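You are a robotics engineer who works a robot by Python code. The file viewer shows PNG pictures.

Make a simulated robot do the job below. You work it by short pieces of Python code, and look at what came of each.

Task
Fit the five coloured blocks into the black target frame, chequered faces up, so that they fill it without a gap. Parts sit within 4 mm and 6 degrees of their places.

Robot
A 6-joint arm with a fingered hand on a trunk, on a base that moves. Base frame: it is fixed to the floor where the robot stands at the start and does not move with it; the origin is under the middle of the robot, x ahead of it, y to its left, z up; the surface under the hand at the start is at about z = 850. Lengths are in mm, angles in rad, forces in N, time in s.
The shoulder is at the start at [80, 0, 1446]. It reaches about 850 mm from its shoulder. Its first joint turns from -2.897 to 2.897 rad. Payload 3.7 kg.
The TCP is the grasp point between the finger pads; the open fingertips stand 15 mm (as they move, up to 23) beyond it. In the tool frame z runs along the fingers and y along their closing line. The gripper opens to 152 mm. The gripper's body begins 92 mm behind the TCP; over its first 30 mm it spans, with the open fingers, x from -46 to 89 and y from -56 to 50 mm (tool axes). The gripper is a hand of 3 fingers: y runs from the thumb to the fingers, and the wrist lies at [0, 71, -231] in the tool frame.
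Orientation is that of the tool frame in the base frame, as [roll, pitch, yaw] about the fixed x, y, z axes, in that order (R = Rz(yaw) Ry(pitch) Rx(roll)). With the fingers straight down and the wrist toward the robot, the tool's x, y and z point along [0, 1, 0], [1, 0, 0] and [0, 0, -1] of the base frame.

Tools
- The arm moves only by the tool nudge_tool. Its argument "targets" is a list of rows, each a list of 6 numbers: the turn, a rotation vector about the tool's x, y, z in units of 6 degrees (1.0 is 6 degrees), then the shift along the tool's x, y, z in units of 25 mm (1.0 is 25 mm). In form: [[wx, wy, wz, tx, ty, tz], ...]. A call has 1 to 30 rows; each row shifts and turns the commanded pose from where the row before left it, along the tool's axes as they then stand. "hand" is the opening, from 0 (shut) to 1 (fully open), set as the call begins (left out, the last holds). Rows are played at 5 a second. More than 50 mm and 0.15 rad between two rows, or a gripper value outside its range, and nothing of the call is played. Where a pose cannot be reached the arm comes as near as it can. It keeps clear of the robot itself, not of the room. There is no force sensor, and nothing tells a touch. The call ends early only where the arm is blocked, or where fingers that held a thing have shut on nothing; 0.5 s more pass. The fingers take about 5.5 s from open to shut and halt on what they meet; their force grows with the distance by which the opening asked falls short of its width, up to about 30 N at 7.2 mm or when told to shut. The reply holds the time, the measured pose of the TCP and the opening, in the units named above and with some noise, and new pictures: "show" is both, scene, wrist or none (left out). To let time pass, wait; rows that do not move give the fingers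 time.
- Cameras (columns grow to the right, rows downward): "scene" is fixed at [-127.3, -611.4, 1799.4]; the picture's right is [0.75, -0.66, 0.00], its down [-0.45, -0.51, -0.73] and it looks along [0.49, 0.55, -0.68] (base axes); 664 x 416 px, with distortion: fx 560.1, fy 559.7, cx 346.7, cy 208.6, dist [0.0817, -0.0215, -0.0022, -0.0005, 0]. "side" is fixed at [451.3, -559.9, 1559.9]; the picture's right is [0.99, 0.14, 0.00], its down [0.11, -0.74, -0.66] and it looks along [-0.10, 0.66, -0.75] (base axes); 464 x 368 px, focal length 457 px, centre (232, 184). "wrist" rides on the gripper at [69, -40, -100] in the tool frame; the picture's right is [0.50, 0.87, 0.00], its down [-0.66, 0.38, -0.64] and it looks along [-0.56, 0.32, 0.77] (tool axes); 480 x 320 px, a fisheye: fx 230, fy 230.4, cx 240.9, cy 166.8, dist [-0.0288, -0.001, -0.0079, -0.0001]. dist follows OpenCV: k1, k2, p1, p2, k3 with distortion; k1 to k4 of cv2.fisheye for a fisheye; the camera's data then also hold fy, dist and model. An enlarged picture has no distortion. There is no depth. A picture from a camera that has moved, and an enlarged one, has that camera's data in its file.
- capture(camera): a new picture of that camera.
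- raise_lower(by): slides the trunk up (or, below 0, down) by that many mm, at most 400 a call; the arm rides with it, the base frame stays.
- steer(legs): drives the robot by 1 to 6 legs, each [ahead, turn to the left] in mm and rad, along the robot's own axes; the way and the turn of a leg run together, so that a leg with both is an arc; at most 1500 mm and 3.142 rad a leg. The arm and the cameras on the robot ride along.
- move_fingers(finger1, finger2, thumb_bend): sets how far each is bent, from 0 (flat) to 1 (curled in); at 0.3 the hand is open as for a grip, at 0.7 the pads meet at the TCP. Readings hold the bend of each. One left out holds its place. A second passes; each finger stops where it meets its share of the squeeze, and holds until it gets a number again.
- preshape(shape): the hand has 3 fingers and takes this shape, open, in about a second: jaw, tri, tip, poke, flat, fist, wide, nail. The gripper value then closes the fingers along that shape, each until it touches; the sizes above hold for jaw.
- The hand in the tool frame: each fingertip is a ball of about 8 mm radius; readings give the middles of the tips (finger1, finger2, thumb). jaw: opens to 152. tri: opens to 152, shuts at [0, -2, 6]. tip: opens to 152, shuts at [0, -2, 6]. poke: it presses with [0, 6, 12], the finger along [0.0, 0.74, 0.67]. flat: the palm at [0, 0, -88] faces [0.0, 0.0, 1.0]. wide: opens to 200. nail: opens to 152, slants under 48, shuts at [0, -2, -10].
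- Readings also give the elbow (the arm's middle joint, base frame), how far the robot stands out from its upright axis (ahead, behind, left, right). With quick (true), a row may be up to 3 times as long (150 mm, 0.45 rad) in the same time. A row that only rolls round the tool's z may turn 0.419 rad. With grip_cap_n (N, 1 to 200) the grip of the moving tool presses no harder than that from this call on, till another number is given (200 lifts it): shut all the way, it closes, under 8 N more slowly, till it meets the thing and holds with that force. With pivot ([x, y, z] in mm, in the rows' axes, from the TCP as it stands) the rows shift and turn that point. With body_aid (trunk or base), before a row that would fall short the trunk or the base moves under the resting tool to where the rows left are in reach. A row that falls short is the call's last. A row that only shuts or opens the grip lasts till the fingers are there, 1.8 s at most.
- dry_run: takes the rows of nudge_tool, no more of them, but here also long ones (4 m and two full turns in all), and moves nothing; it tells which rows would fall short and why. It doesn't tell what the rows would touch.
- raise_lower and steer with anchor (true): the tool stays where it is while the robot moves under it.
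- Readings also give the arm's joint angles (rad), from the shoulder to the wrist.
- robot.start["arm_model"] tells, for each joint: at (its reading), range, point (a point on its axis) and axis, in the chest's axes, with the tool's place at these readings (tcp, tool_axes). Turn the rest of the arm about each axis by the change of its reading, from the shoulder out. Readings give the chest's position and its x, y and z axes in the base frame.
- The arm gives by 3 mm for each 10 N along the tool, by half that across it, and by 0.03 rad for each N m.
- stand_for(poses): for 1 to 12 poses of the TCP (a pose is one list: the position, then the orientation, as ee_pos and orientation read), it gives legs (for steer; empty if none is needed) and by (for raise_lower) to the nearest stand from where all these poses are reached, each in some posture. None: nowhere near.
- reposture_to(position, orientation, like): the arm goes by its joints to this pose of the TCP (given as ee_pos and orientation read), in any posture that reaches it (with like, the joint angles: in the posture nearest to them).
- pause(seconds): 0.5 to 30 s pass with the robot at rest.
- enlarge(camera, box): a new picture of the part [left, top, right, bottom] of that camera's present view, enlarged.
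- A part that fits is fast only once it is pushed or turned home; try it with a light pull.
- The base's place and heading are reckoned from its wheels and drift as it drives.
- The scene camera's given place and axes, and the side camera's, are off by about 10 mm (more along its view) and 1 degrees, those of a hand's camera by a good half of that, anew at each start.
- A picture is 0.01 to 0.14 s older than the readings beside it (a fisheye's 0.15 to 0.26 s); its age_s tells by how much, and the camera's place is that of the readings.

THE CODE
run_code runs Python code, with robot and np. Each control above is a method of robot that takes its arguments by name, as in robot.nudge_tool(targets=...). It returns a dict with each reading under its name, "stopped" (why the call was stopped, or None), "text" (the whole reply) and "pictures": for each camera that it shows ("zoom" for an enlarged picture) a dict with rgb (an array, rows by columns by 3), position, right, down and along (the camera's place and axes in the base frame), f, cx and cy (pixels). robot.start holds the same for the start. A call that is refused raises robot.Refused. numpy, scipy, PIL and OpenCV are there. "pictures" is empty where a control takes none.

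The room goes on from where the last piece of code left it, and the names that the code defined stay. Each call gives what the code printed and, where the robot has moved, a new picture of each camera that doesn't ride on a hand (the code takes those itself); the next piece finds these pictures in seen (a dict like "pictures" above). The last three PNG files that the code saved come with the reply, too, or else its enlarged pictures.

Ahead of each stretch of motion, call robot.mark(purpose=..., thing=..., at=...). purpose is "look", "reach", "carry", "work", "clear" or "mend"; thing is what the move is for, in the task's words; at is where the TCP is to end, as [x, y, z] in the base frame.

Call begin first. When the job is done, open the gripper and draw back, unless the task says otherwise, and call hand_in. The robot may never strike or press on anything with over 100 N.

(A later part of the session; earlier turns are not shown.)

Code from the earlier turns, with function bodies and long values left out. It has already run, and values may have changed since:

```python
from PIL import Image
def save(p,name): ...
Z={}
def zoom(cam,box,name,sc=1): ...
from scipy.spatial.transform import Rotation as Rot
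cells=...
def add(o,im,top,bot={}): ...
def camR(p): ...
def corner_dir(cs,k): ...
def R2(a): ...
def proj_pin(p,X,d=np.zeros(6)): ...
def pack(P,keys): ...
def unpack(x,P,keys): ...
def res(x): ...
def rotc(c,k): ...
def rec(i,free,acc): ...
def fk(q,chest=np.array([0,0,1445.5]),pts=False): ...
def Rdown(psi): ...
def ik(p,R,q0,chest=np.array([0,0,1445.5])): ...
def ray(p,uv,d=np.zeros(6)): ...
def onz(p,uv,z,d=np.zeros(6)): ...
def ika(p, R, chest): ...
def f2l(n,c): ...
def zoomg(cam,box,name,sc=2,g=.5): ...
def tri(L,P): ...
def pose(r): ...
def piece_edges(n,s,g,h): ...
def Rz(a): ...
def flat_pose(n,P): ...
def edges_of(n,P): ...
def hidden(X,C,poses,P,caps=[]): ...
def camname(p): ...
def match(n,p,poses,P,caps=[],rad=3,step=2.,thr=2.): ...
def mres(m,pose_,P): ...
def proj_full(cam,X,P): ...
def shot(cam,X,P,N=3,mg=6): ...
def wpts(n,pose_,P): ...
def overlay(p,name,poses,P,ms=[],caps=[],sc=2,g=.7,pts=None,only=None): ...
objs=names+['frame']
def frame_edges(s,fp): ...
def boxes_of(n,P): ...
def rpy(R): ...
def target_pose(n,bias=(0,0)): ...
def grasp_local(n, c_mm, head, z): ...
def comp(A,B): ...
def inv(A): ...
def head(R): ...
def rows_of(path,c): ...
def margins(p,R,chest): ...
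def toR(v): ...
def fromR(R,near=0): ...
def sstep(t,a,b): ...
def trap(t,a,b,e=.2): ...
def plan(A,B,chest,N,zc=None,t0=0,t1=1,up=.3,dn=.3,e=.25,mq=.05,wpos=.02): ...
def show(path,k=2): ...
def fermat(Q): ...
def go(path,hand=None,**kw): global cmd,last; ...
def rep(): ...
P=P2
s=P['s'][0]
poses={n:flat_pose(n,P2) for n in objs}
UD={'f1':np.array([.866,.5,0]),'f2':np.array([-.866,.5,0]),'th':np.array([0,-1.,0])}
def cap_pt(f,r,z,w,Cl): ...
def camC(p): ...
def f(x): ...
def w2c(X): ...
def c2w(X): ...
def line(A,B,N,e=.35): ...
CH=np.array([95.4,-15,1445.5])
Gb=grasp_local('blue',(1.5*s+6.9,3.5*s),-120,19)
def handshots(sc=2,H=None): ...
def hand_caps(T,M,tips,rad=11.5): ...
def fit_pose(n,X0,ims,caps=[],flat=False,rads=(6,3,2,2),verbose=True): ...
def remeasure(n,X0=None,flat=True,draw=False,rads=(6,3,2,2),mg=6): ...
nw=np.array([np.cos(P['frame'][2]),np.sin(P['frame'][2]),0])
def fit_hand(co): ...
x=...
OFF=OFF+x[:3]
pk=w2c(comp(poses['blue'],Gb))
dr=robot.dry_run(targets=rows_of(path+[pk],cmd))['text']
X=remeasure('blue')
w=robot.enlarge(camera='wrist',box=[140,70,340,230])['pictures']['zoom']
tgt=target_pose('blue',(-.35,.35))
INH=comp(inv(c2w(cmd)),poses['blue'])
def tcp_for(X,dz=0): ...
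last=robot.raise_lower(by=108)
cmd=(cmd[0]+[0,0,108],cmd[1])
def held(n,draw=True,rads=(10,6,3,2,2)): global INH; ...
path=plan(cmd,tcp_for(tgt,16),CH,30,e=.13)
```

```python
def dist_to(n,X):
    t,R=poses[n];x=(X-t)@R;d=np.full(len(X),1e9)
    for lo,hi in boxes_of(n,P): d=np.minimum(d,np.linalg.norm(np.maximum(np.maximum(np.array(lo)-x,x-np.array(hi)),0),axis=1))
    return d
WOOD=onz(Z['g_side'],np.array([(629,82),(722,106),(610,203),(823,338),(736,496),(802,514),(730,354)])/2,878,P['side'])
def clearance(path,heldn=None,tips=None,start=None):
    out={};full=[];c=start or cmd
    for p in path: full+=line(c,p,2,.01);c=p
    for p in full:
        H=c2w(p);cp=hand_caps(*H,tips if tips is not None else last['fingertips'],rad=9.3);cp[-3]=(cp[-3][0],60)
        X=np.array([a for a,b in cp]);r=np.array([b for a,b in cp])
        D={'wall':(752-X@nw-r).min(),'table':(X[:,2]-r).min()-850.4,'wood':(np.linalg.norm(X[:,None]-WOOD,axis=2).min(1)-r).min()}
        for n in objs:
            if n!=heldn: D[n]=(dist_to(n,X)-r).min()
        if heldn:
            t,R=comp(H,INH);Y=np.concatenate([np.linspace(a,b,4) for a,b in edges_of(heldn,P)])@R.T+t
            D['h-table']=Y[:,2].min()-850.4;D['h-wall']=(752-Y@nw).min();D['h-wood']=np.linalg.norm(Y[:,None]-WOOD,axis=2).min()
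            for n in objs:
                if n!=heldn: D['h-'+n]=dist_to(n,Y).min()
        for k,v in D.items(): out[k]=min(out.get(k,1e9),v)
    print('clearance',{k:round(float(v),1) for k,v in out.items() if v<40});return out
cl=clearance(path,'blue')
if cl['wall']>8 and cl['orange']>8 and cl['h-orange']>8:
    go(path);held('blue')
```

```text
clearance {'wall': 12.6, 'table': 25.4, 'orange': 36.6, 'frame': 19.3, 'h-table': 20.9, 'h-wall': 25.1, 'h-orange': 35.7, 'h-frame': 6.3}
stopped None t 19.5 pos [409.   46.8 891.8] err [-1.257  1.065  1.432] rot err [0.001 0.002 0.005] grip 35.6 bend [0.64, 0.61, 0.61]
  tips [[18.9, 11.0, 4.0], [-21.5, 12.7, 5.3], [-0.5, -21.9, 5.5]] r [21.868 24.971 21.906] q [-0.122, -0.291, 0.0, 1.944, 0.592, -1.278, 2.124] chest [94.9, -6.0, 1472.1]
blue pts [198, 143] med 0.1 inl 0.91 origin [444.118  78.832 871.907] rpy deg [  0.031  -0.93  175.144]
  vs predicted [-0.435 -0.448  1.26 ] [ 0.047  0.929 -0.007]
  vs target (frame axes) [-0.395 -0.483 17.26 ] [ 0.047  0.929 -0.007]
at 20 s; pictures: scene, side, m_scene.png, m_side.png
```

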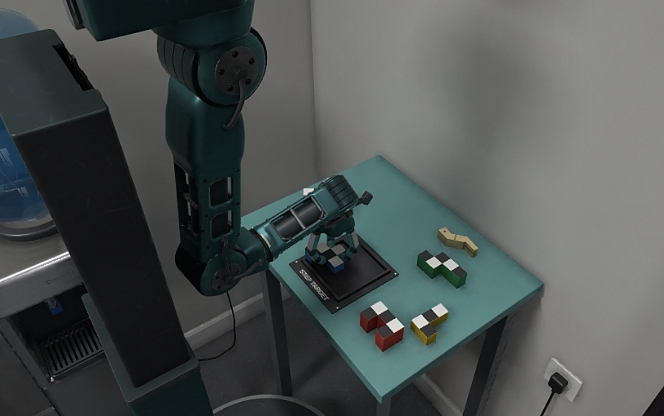

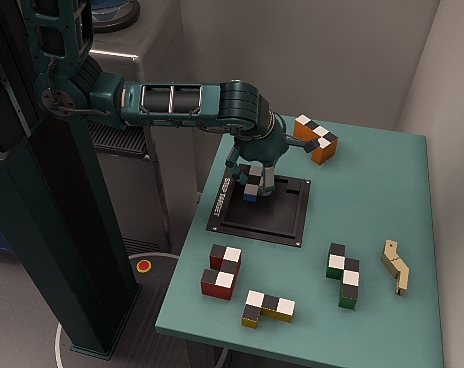

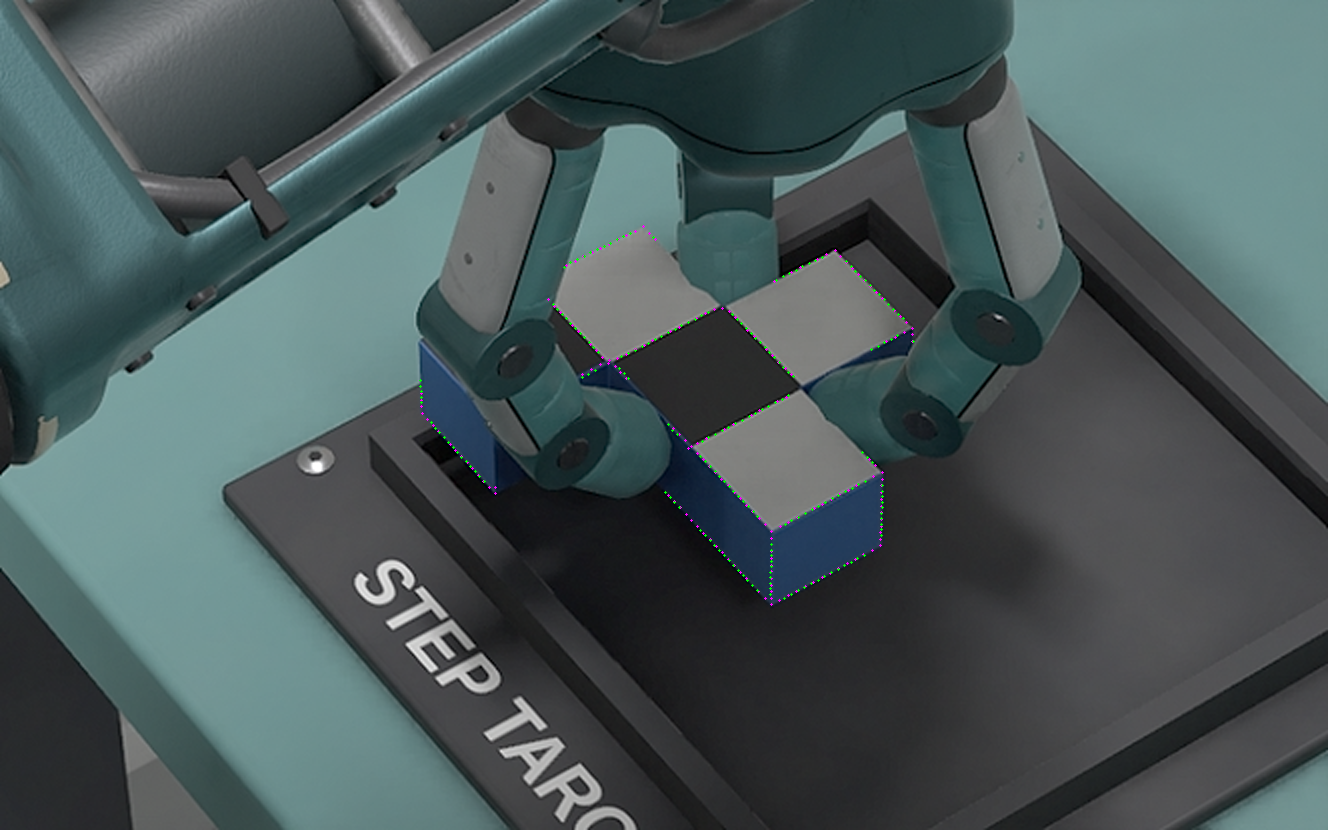

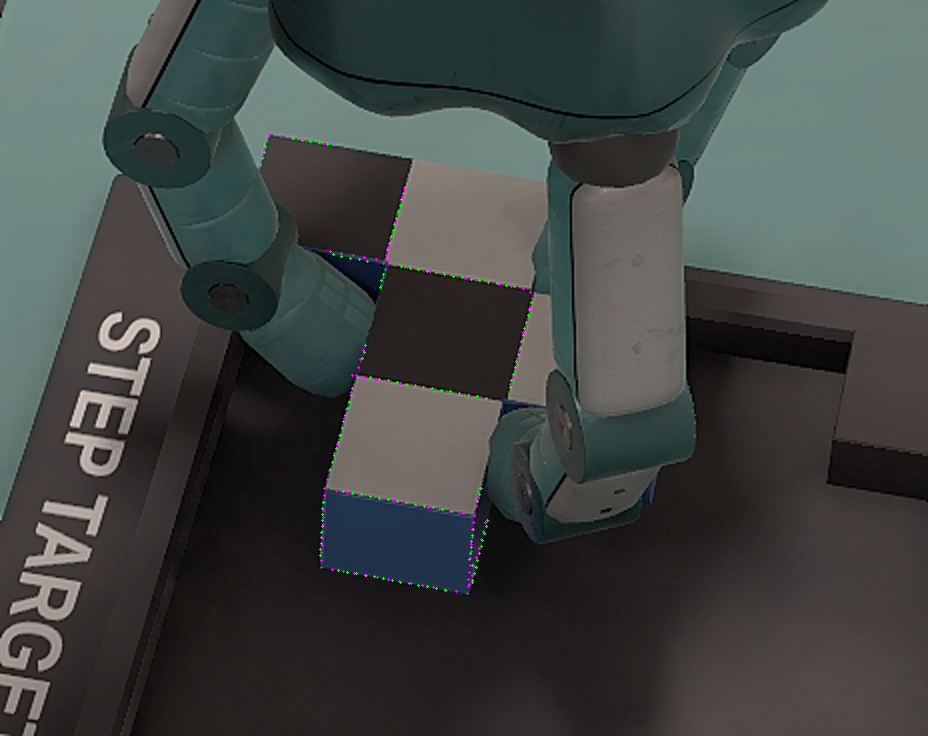

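```python
go(line(cmd,tcp_for(target_pose('blue',(0,0)),3.5),4));held('blue');
```

```text
stopped None t 20.8 pos [408.8  46.2 878. ] err [-1.931  0.38   1.276] rot err [0.004 0.006 0.006] grip 35.6 bend [0.64, 0.61, 0.61]
  tips [[18.9, 11.0, 4.0], [-21.5, 12.7, 5.3], [-0.5, -21.9, 5.5]] r [21.868 24.971 21.906] q [-0.122, -0.297, 0.0, 1.897, 0.604, -1.227, 2.086] chest [95.0, -6.0, 1472.1]
blue pts [182, 142] med 0.1 inl 0.9 origin [444.124  78.878 859.054] rpy deg [  0.394  -0.33  175.191]
  vs predicted [-0.727 -0.057  0.713] [-0.365  0.361  0.041]
  vs target (frame axes) [-0.37  -0.468  4.213] [-0.365  0.361  0.041]
at 21 s; pictures: scene, side, m_scene.png, m_side.png
```

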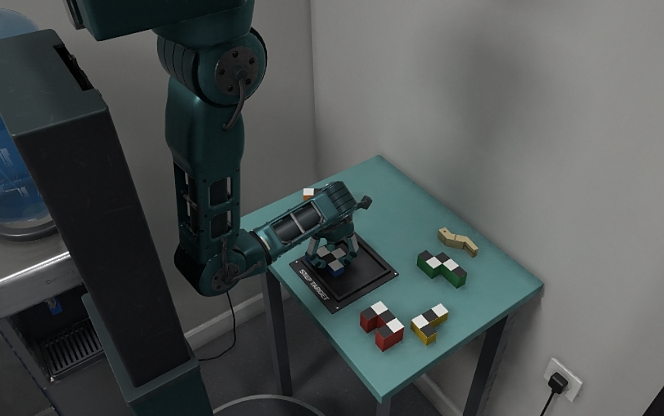

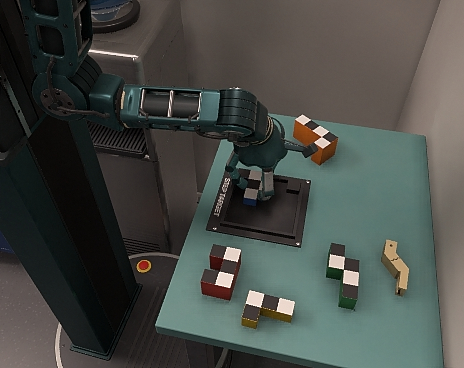

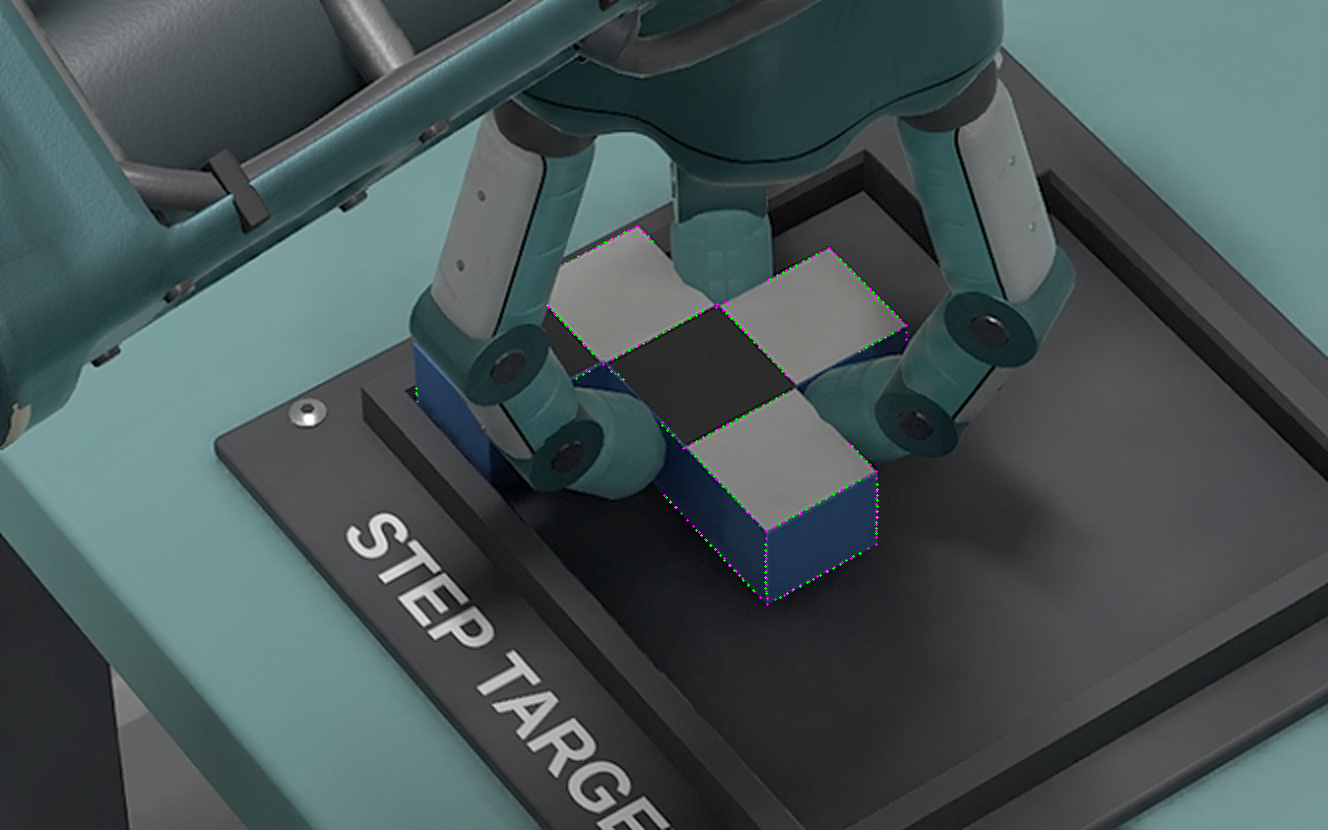

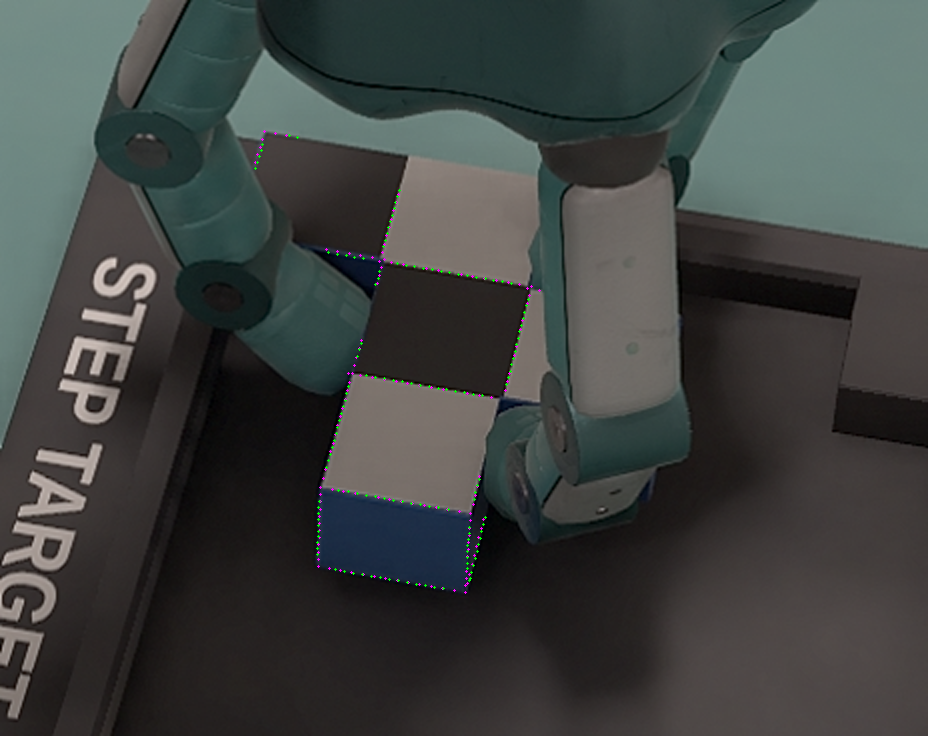

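```python
tgt=target_pose('blue',(0,.3))
go(line(cmd,tcp_for(tgt,-.3),2));held('blue');
```

```text
stopped None t 21.7 pos [409.9  47.4 874.4] err [-1.475  1.336  2.174] rot err [0.001 0.006 0.009] grip 35.7 bend [0.64, 0.61, 0.62]
  tips [[18.9, 11.0, 4.0], [-21.5, 12.7, 5.3], [-0.5, -21.9, 5.5]] r [21.868 24.971 21.906] q [-0.119, -0.297, 0.0, 1.878, 0.616, -1.208, 2.066] chest [94.6, -5.9, 1472.2]
blue pts [184, 141] med 0.09 inl 0.89 origin [445.005  79.592 855.342] rpy deg [  0.154  -0.022 175.227]
  vs predicted [0.146 0.332 0.452] [-0.152  0.035  0.075]
  vs target (frame axes) [0.117 0.343 0.152] [-0.152  0.035  0.075]
at 22 s; pictures: scene, side, m_scene.png, m_side.png
```

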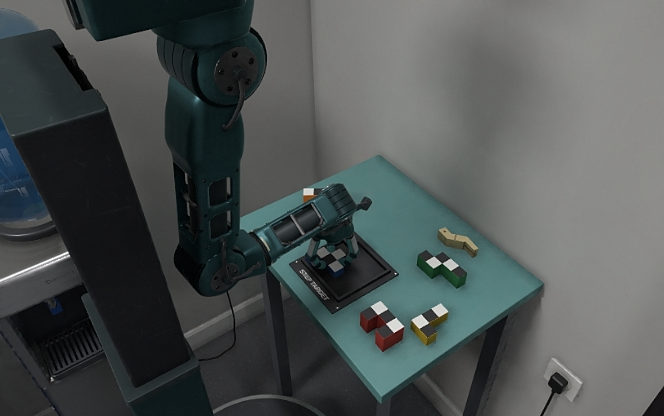

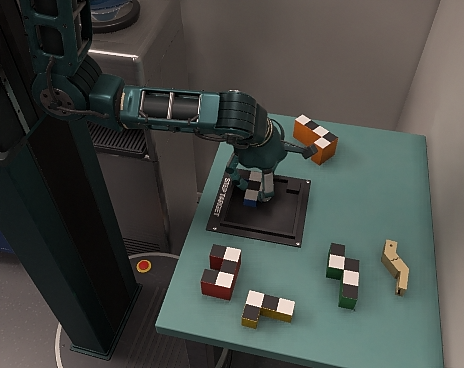

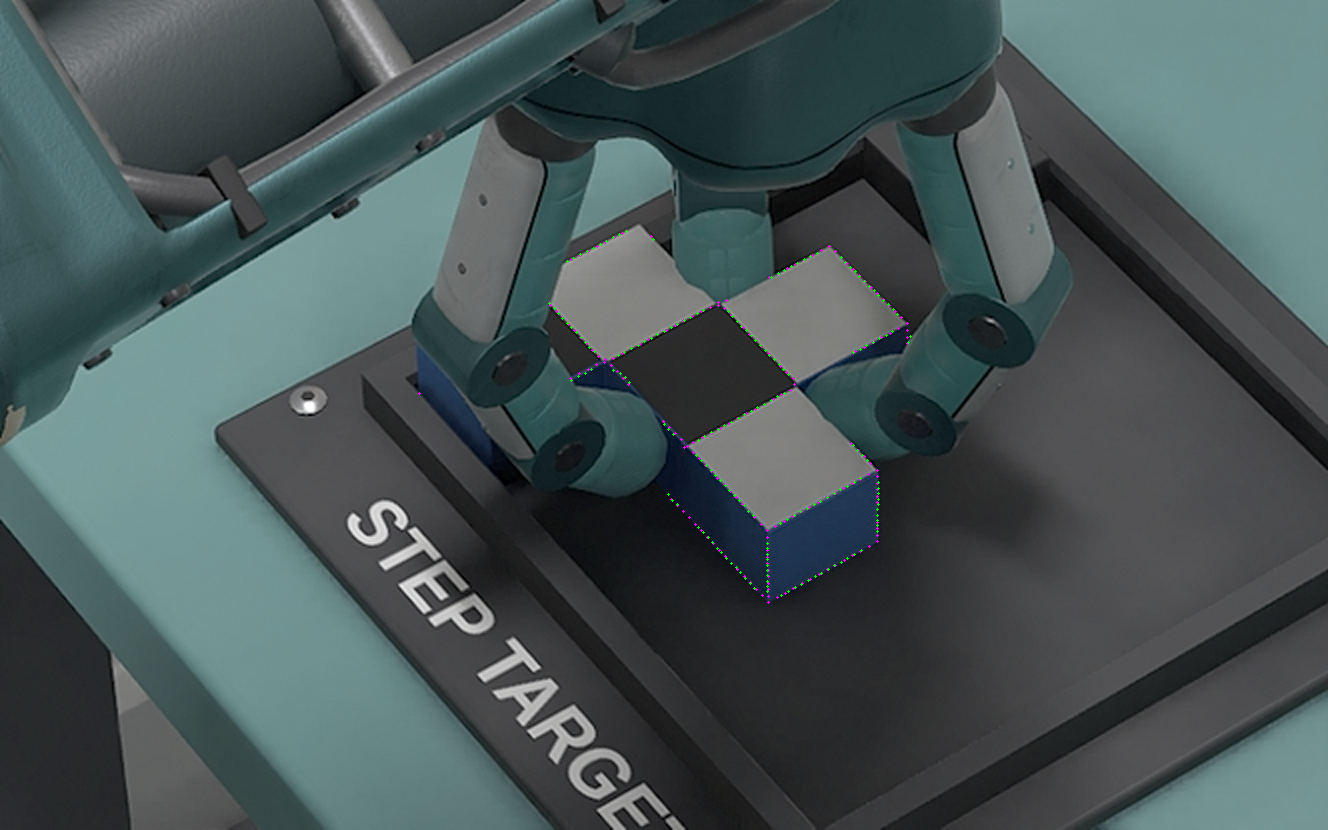

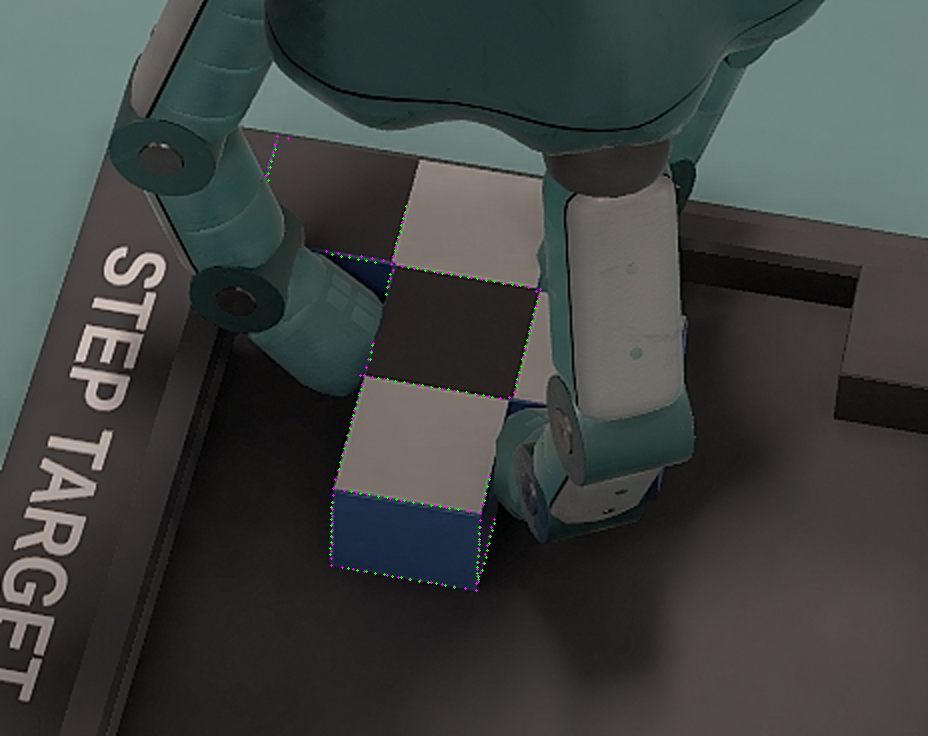

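```python
robot.mark(purpose='clear',thing='blue block',at=[float(x) for x in cmd[0]+[0,0,35]])
go([cmd],hand=47/152)
def placed(n,draw=False):
    X=remeasure(n,flat=False,draw=draw);poses[n]=X;t=target_pose(n);cl=np.r_[(np.mean(cells[n],0)+.5)*s,0]
    print('  off nominal',(X[0]+X[1]@cl-t[0]-t[1]@cl)@poses['frame'][1],np.degrees(Rot.from_matrix(X[1]@t[1].T).as_rotvec()))
placed('blue');handshots()
rho=7.0
for Q in([(2*s+rho,1.68*s),(-rho,1.3*s),(-rho,2.9*s)],[(2*s+rho,1.55*s),(-rho,1.6*s),(-rho,3.1*s)],[(2*s+rho,1.6*s),(-rho,1.4*s),(-rho,3.3*s)]):
    c,h,r=fermat(Q);print(c,h,r)
    for hh in(h,h+120):
        G=grasp_local('yellow',c,hh,27)
        for x in(comp(poses['yellow'],G),comp(target_pose('yellow'),G)):
            x=w2c(x);print('  ',x[0].round(),round(head(x[1])),[float(round(ika(x[0]+[0,0,u],x[1],CH)[1],2)) for u in(0,25,40)])
```

```text
stopped None t 23.2 pos [409.7  47.4 874.1] err [-1.675  1.336  1.874] rot err [0.002 0.007 0.009] grip 46.7 bend [0.58, 0.58, 0.58]
  tips [[26.8, 16.1, 6.4], [-26.6, 15.6, 5.9], [0.3, -30.9, 5.6]] r [31.264 30.837 30.901] q [-0.119, -0.297, 0.0, 1.878, 0.616, -1.208, 2.066] chest [94.8, -6.0, 1472.1]
blue pts [234, 165] med 0.07 inl 0.89 origin [444.357  79.594 855.352] rpy deg [  0.178  -0.018 175.152]
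  off nominal [-0.572  0.642  0.174] [-0.175  0.033  0.001]
[ 4.421 49.329] 173.8940530872104 [54.689 19.382 28.197]
   [ 444. -196.  878.] 76 [0.49, 0.41, 0.37]
   [366.   7. 883.] 169 [0.48, 0.43, 0.37]
   [ 444. -196.  878.] -164 [0.72, 0.64, 0.6]
   [366.   7. 883.] -71 [0.06, -0.02, -0.06]
[ 2.349 51.907] 168.23045852473513 [57.664 14.034 29.883]
   [ 447. -195.  878.] 70 [0.42, 0.35, 0.31]
   [364.  10. 883.] 163 [0.53, 0.43, 0.37]
   [ 447. -195.  878.] -170 [0.79, 0.71, 0.66]
   [364.  10. 883.] -77 [0.12, 0.04, 0.0]
[ 5.438 51.001] 169.84214622419472 [54.211 19.287 36.645]
   [ 445. -197.  878.] 72 [0.45, 0.37, 0.33]
   [367.   9. 883.] 165 [0.53, 0.43, 0.37]
   [ 445. -197.  878.] -168 [0.77, 0.69, 0.64]
   [367.   9. 883.] -75 [0.1, 0.03, -0.02]
at 23 s; pictures: scene, side, h_scene.png, h_side.png
```

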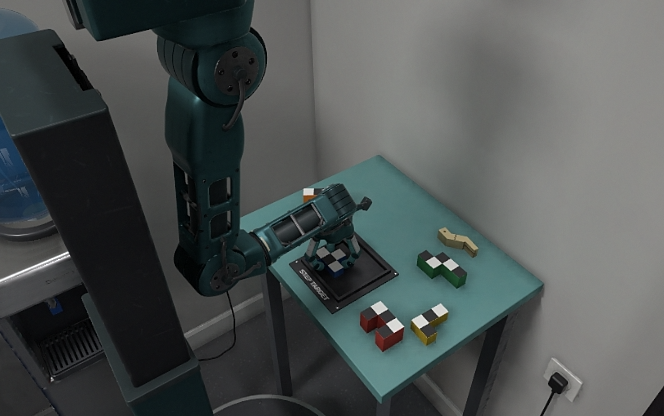

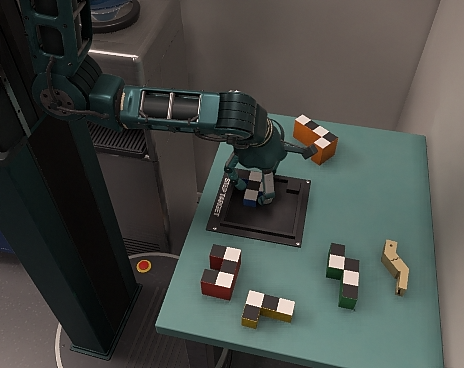

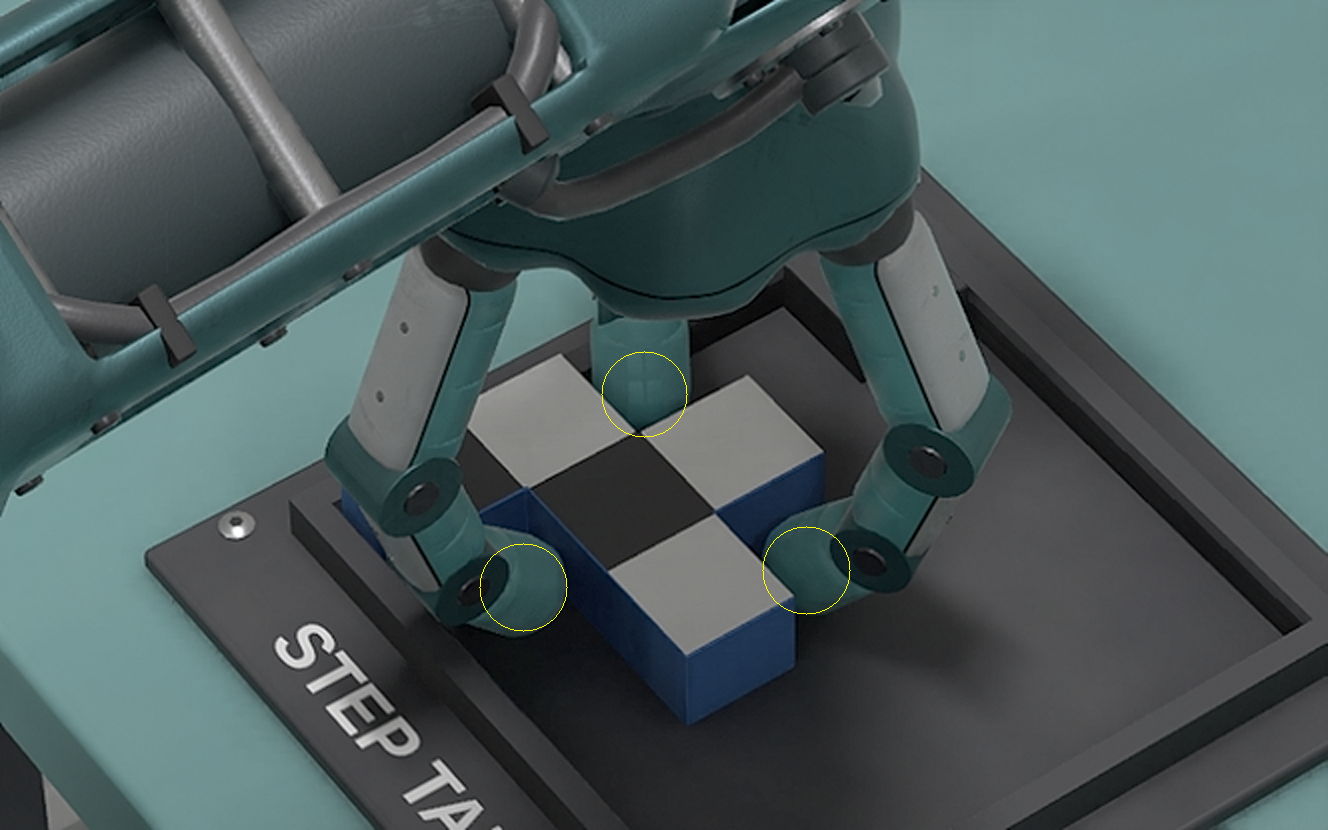

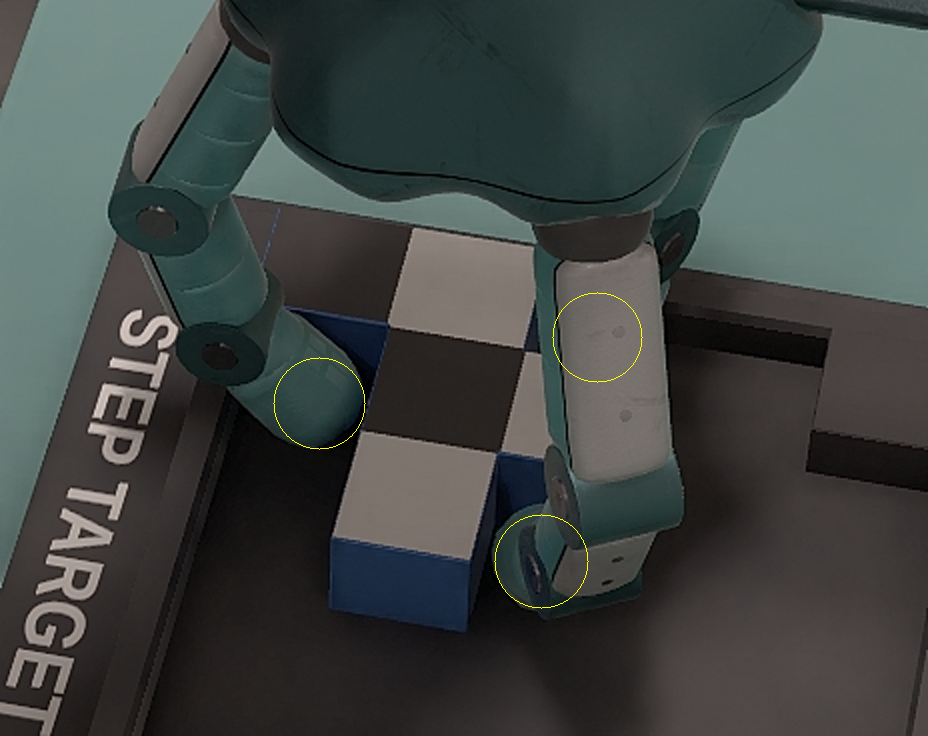

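```python
poses['blue']=(np.r_[poses['blue'][0][:2],poses['frame'][0][2]],Rz(rpy(poses['blue'][1])[2]))
poses['yellow']=remeasure('yellow')
c,h,ry=fermat([(2*s-.5+6,1.65*s),(.5-6.5,1.35*s),(.5-8.2,3.35*s)]);print(c,h,ry)
Gy=grasp_local('yellow',c,h+120,27)
pk=w2c(comp(poses['yellow'],Gy))
def tips_r(r): return [UD[k]*x+[0,0,6] for k,x in zip(UD,r)]
def tips_in_frame(n,G,tips):
    X=comp(comp(inv(poses['frame']),target_pose(n)),G);return np.array([X[0]+X[1]@np.array(t) for t in tips])
print(tips_in_frame('yellow',Gy,tips_r(ry)))
path=plan(cmd,(pk[0]+[0,0,22],pk[1]),CH,16,zc=922,t0=.16,t1=1,up=.36,dn=.3,e=.4);show(path,1)
clearance(path[:4],tips=tips_r([33]*3));clearance(path[4:],tips=tips_r([43]*3),start=path[3])
print(robot.dry_run(targets=rows_of(path+[pk],cmd))['text'])
```

```text
yellow pts [292, 302] med 0.19 inl 0.78 origin [ 413.462 -242.075  850.437] rpy deg [ 0.     0.    -8.041]
[ 6.445 50.506] 171.31188500111878 [51.445 19.91  38.92 ]
[[57.299 42.734 21.   ]
 [-6.    34.965 21.   ]
 [-7.7   86.765 21.   ]]
plan: q5 margin 0.574 reach 163 tilt 0.8 dev 0 step 31mm 0.091rad
[411.  46. 876.] [-125.    1.   -0.]
[411.  46. 886.] [-125.    1.   -0.]
[411.  46. 899.] [-125.    1.   -0.]
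[412.  40. 911.] [-126.    1.   -0.]
[414.  29. 920.] [-128.    1.   -0.]
[416.  13. 922.] [-131.    1.   -0.]
[419. -10. 922.] [-135.    1.   -0.]
[423. -37. 922.] [-139.    1.   -0.]
[427. -68. 922.] [-145.    0.   -0.]
[431. -98. 922.] [-150.    0.   -0.]
[ 435. -128.  922.] [-155.    0.   -0.]
[ 439. -153.  920.] [-159.    0.   -0.]
[ 441. -173.  915.] [-163.    0.   -0.]
[ 443. -187.  908.] [-165.    0.   -0.]
[ 444. -196.  902.] [-166.    0.   -0.]
[ 445. -198.  900.] [-167.    0.   -0.]
clearance {'table': 7.6, 'blue': 3.0, 'frame': 1.3}
clearance {'table': 33.7, 'red': 9.0, 'yellow': 5.7, 'blue': 27.0, 'frame': 34.9}
every row is in reach
fingertips at the last pose, as now bent (base frame): [[435.0, -227.0, 873.0], [423.0, -175.0, 873.0], [475.0, -190.0, 873.0]]
at 23 s; pictures: scene, side, 304_zoom.png, 305_zoom.png, 306_zoom.png
```

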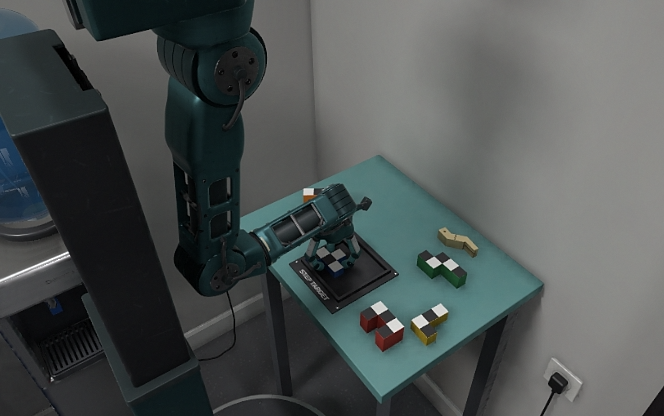

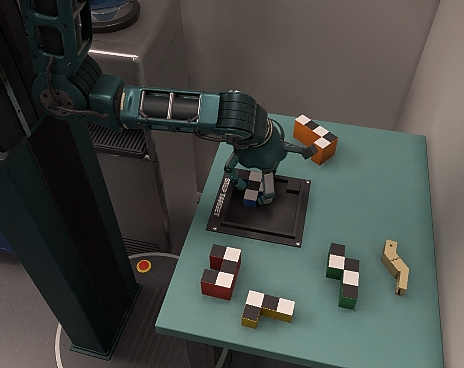

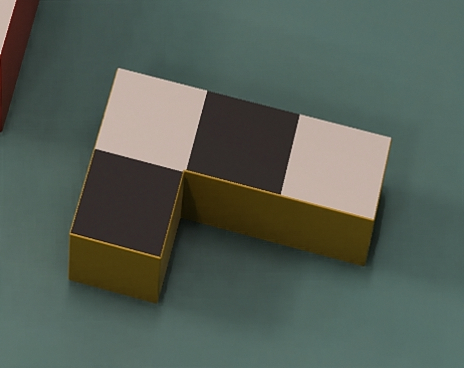

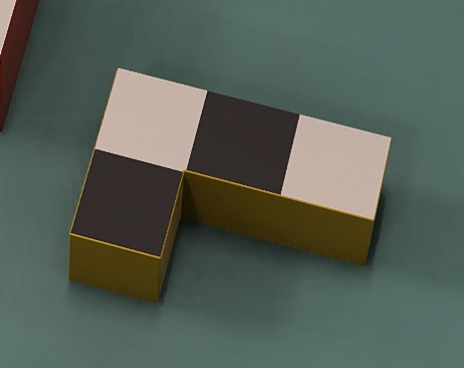

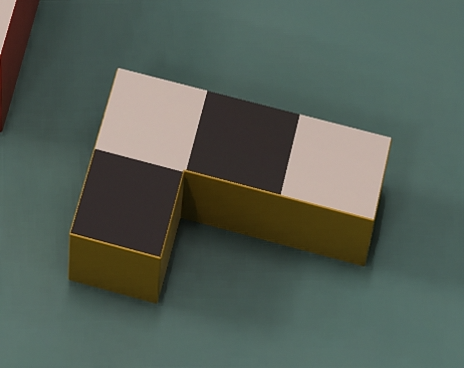

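```python
path=plan(cmd,(pk[0]+[0,0,22],pk[1]),CH,14,zc=922,t0=.13,t1=1,up=.28,dn=.3,e=.4)
clearance(path[:3],tips=tips_r([32]*3));clearance(path[3:],tips=tips_r([41]*3),start=path[2])
hv=lambda r:float((r-8.2)*2/152)
bv=lambda r:float(.3+(84.2-r)/190)
robot.mark(purpose='reach',thing='yellow block',at=[float(x) for x in pk[0]])
go(path,hand=hv(41))
placed('blue');X=remeasure('yellow');print(X[0]-poses['yellow'][0]);handshots()
```

```text
plan: q5 margin 0.573 reach 163 tilt 0.8 dev 0 step 34mm 0.100rad
clearance {'table': 9.6, 'blue': 2.0, 'frame': 3.0}
clearance {'table': 33.7, 'red': 10.0, 'yellow': 5.7, 'blue': 29.8, 'frame': 38.4}
stopped None t 26.5 pos [ 445.8 -198.9  900.8] err [ 0.975 -0.477  0.768] rot err [0.002 0.004 0.006] grip 65.4 bend [0.53, 0.53, 0.53]
  tips [[35.2, 19.7, 5.4], [-34.9, 20.1, 5.6], [0.5, -40.9, 5.5]] r [40.338 40.274 40.903] q [0.665, -0.042, 0.0, 1.752, 0.597, -1.344, 2.098] chest [94.8, -6.0, 1472.1]
blue pts [186, 151] med 0.18 inl 0.8 origin [444.493  79.613 855.719] rpy deg [ -0.138   0.243 175.112]
  off nominal [-0.462  0.699  0.178] [ 0.116 -0.253 -0.039]
yellow pts [203, 223] med 0.21 inl 0.8 origin [ 413.487 -242.099  850.437] rpy deg [ 0.     0.    -8.004]
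[ 0.025 -0.024  0.   ]
at 27 s; pictures: scene, side, h_scene.png, h_side.png
```

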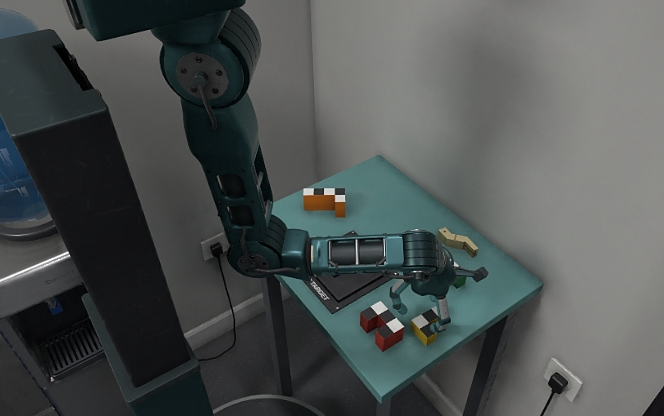

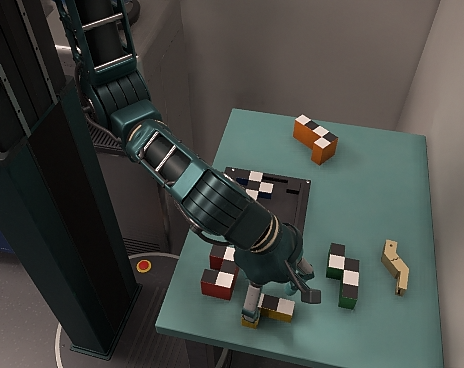

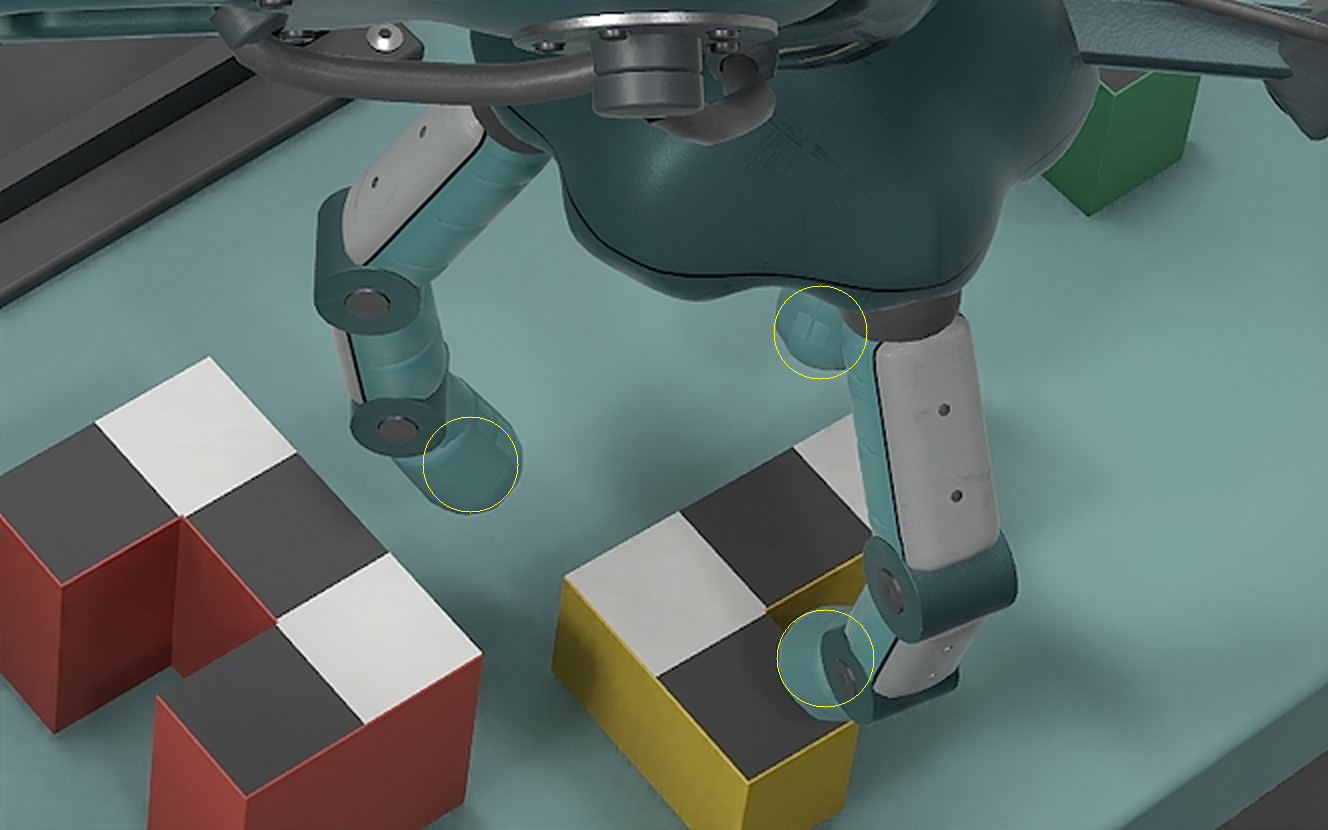

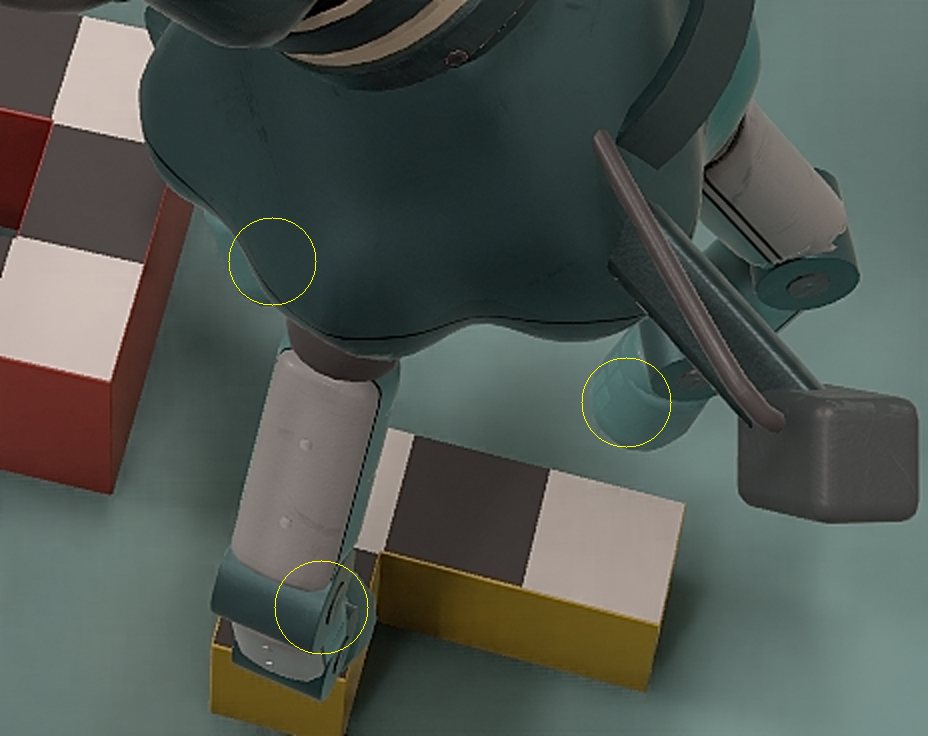

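```python
def fingers(r):
    global last
    a={k:bv(x) for k,x in zip(('finger1','finger2','thumb_bend'),r) if x is not None}
    last=robot.move_fingers(**a);rep()
OFF=OFF+[0.9,0,0.5]
pk=w2c(comp(poses['yellow'],Gy))
fingers([59,28,51])
clearance(line(cmd,pk,3));handshots()
```

```text
stopped None t 27.4 pos [ 445.5 -198.6  900.7] err [ 0.675 -0.177  0.668] rot err [0.002 0.004 0.008] grip 81.2 bend [0.43, 0.59, 0.47]
  tips [[51.1, 28.5, 5.6], [-25.2, 15.2, 5.6], [0.0, -52.3, 5.7]] r [58.51  29.429 52.3  ] q [0.665, -0.042, 0.0, 1.752, 0.597, -1.344, 2.098] chest [94.7, -6.0, 1472.1]
clearance {'table': 12.0, 'red': 5.7, 'yellow': 2.8}
at 27 s; pictures: scene, side, h_scene.png, h_side.png
```

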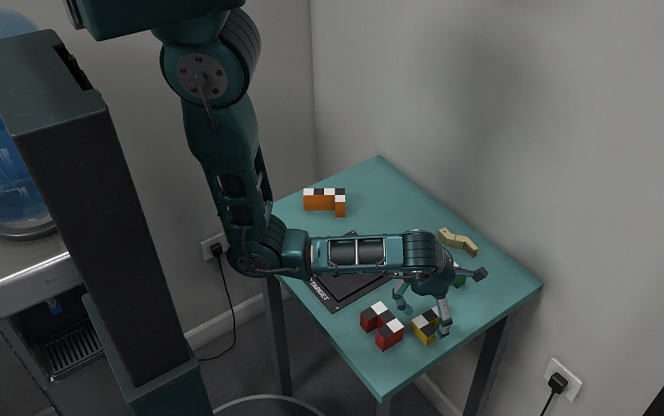

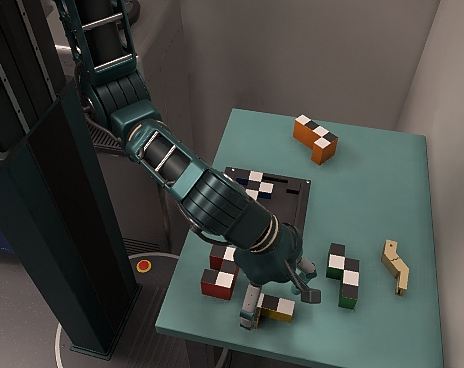

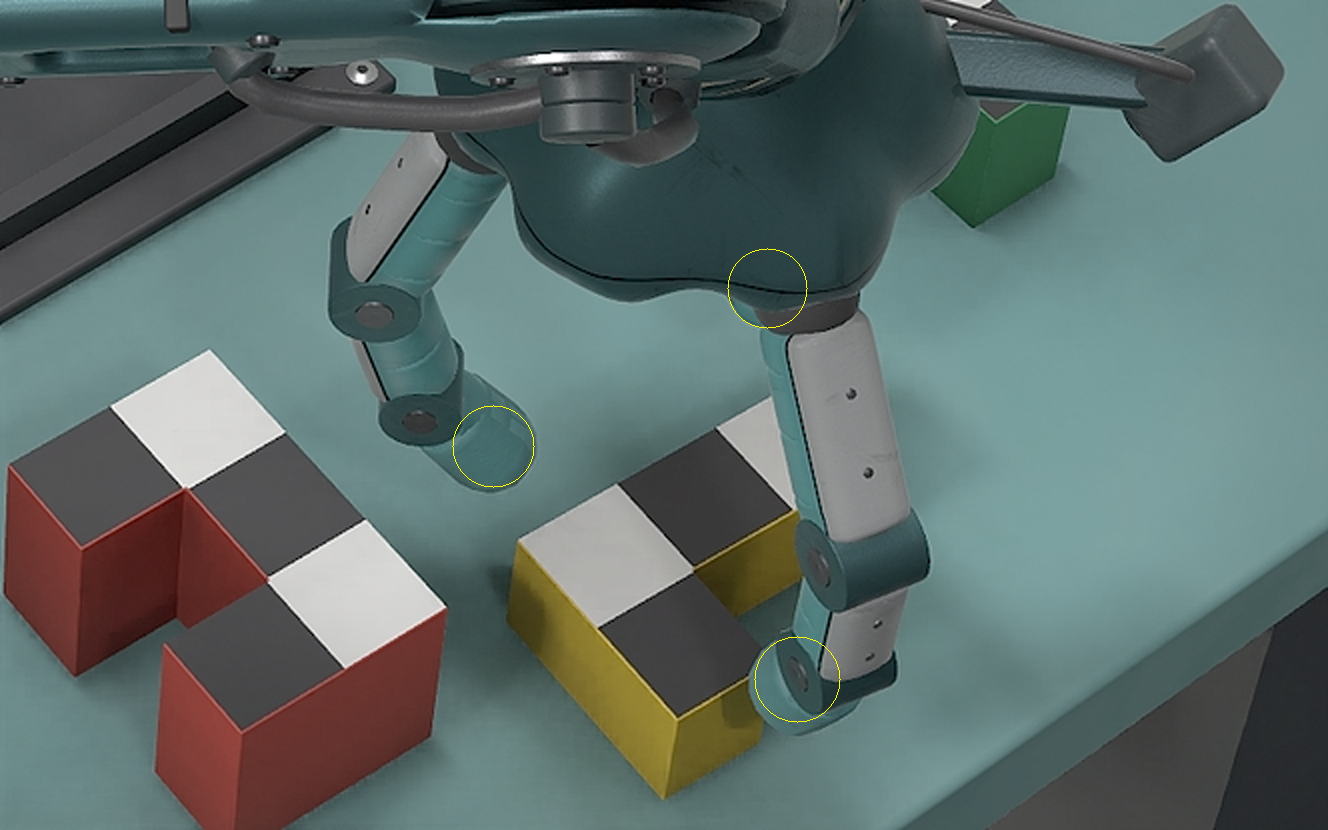

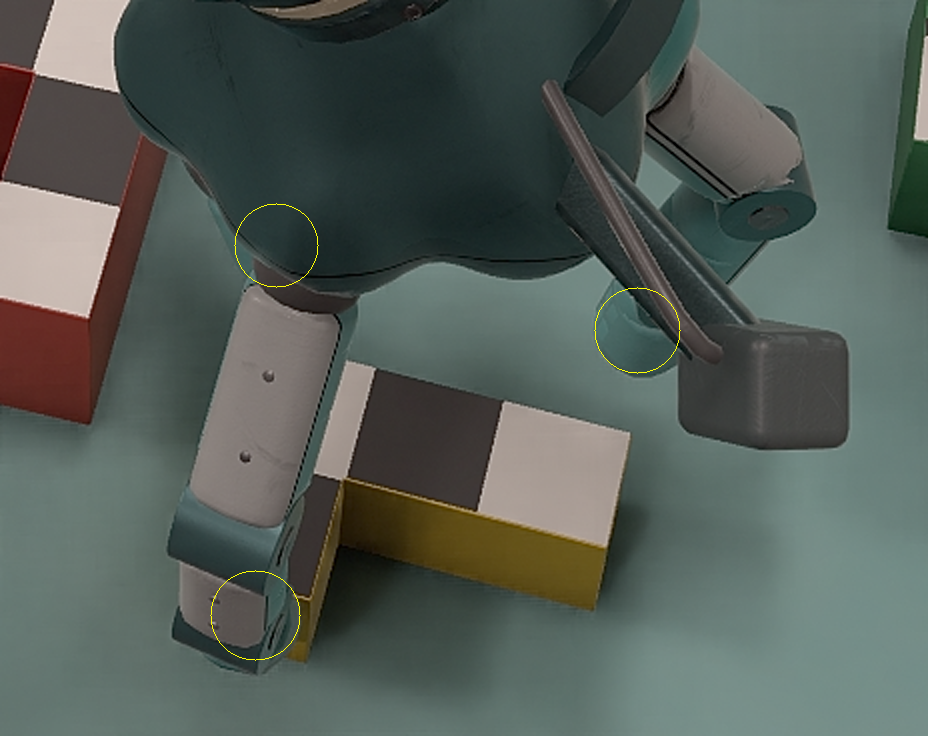

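```python
go(line(cmd,pk,3))
X=remeasure('yellow')
if np.linalg.norm(X[0]-poses['yellow'][0])<2:
    fingers([48,18.5,37.5])
    poses['yellow']=remeasure('yellow',flat=False)
def wshot(box=[120,70,360,240]):
    w=robot.enlarge(camera='wrist',box=box)['pictures']['zoom']
    Image.fromarray((255*(np.asarray(w['rgb'])/255.)**.7).astype(np.uint8)).resize((960,640),Image.BICUBIC).save('a.png')
def tips_on(n):
    H=c2w(cmd);X=comp(comp(comp(inv(poses['frame']),target_pose(n)),inv(poses[n])),H)
    print('tips on block',np.array([X[0]+X[1]@np.array(t) for t in last['fingertips']]).round(1).tolist())
tips_on('yellow');handshots();wshot()
```

```text
stopped None t 28.4 pos [ 443.6 -196.7  878.2] err [-0.325  1.723  0.668] rot err [0.002 0.004 0.008] grip 81.2 bend [0.43, 0.59, 0.47]
  tips [[51.1, 28.5, 5.6], [-25.2, 15.2, 5.6], [0.0, -52.3, 5.7]] r [58.51  29.429 52.3  ] q [0.665, -0.044, 0.0, 1.667, 0.611, -1.272, 2.047] chest [94.8, -6.1, 1472.1]
yellow pts [208, 166] med 0.22 inl 0.74 origin [ 413.489 -242.082  850.437] rpy deg [ 0.     0.    -8.028]
stopped None t 29.6 pos [ 443.3 -196.5  878.2] err [-0.625  1.923  0.668] rot err [0.002 0.004 0.008] grip 63.0 bend [0.48, 0.63, 0.54]
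  tips [[44.6, 24.7, 6.0], [-18.5, 9.9, 6.4], [0.1, -39.6, 6.4]] r [50.983 20.982 39.6  ] q [0.665, -0.044, 0.0, 1.669, 0.609, -1.272, 2.047] chest [94.7, -6.0, 1472.1]
yellow pts [183, 134] med 0.24 inl 0.89 origin [ 414.95  -240.539  850.49 ] rpy deg [-0.313 -0.174 -8.896]
tips on block [[58.6, 42.6, 20.9], [-5.5, 32.5, 20.8], [-6.9, 85.4, 20.7]]
at 30 s; pictures: scene, side, h_scene.png, h_side.png, a.png
```

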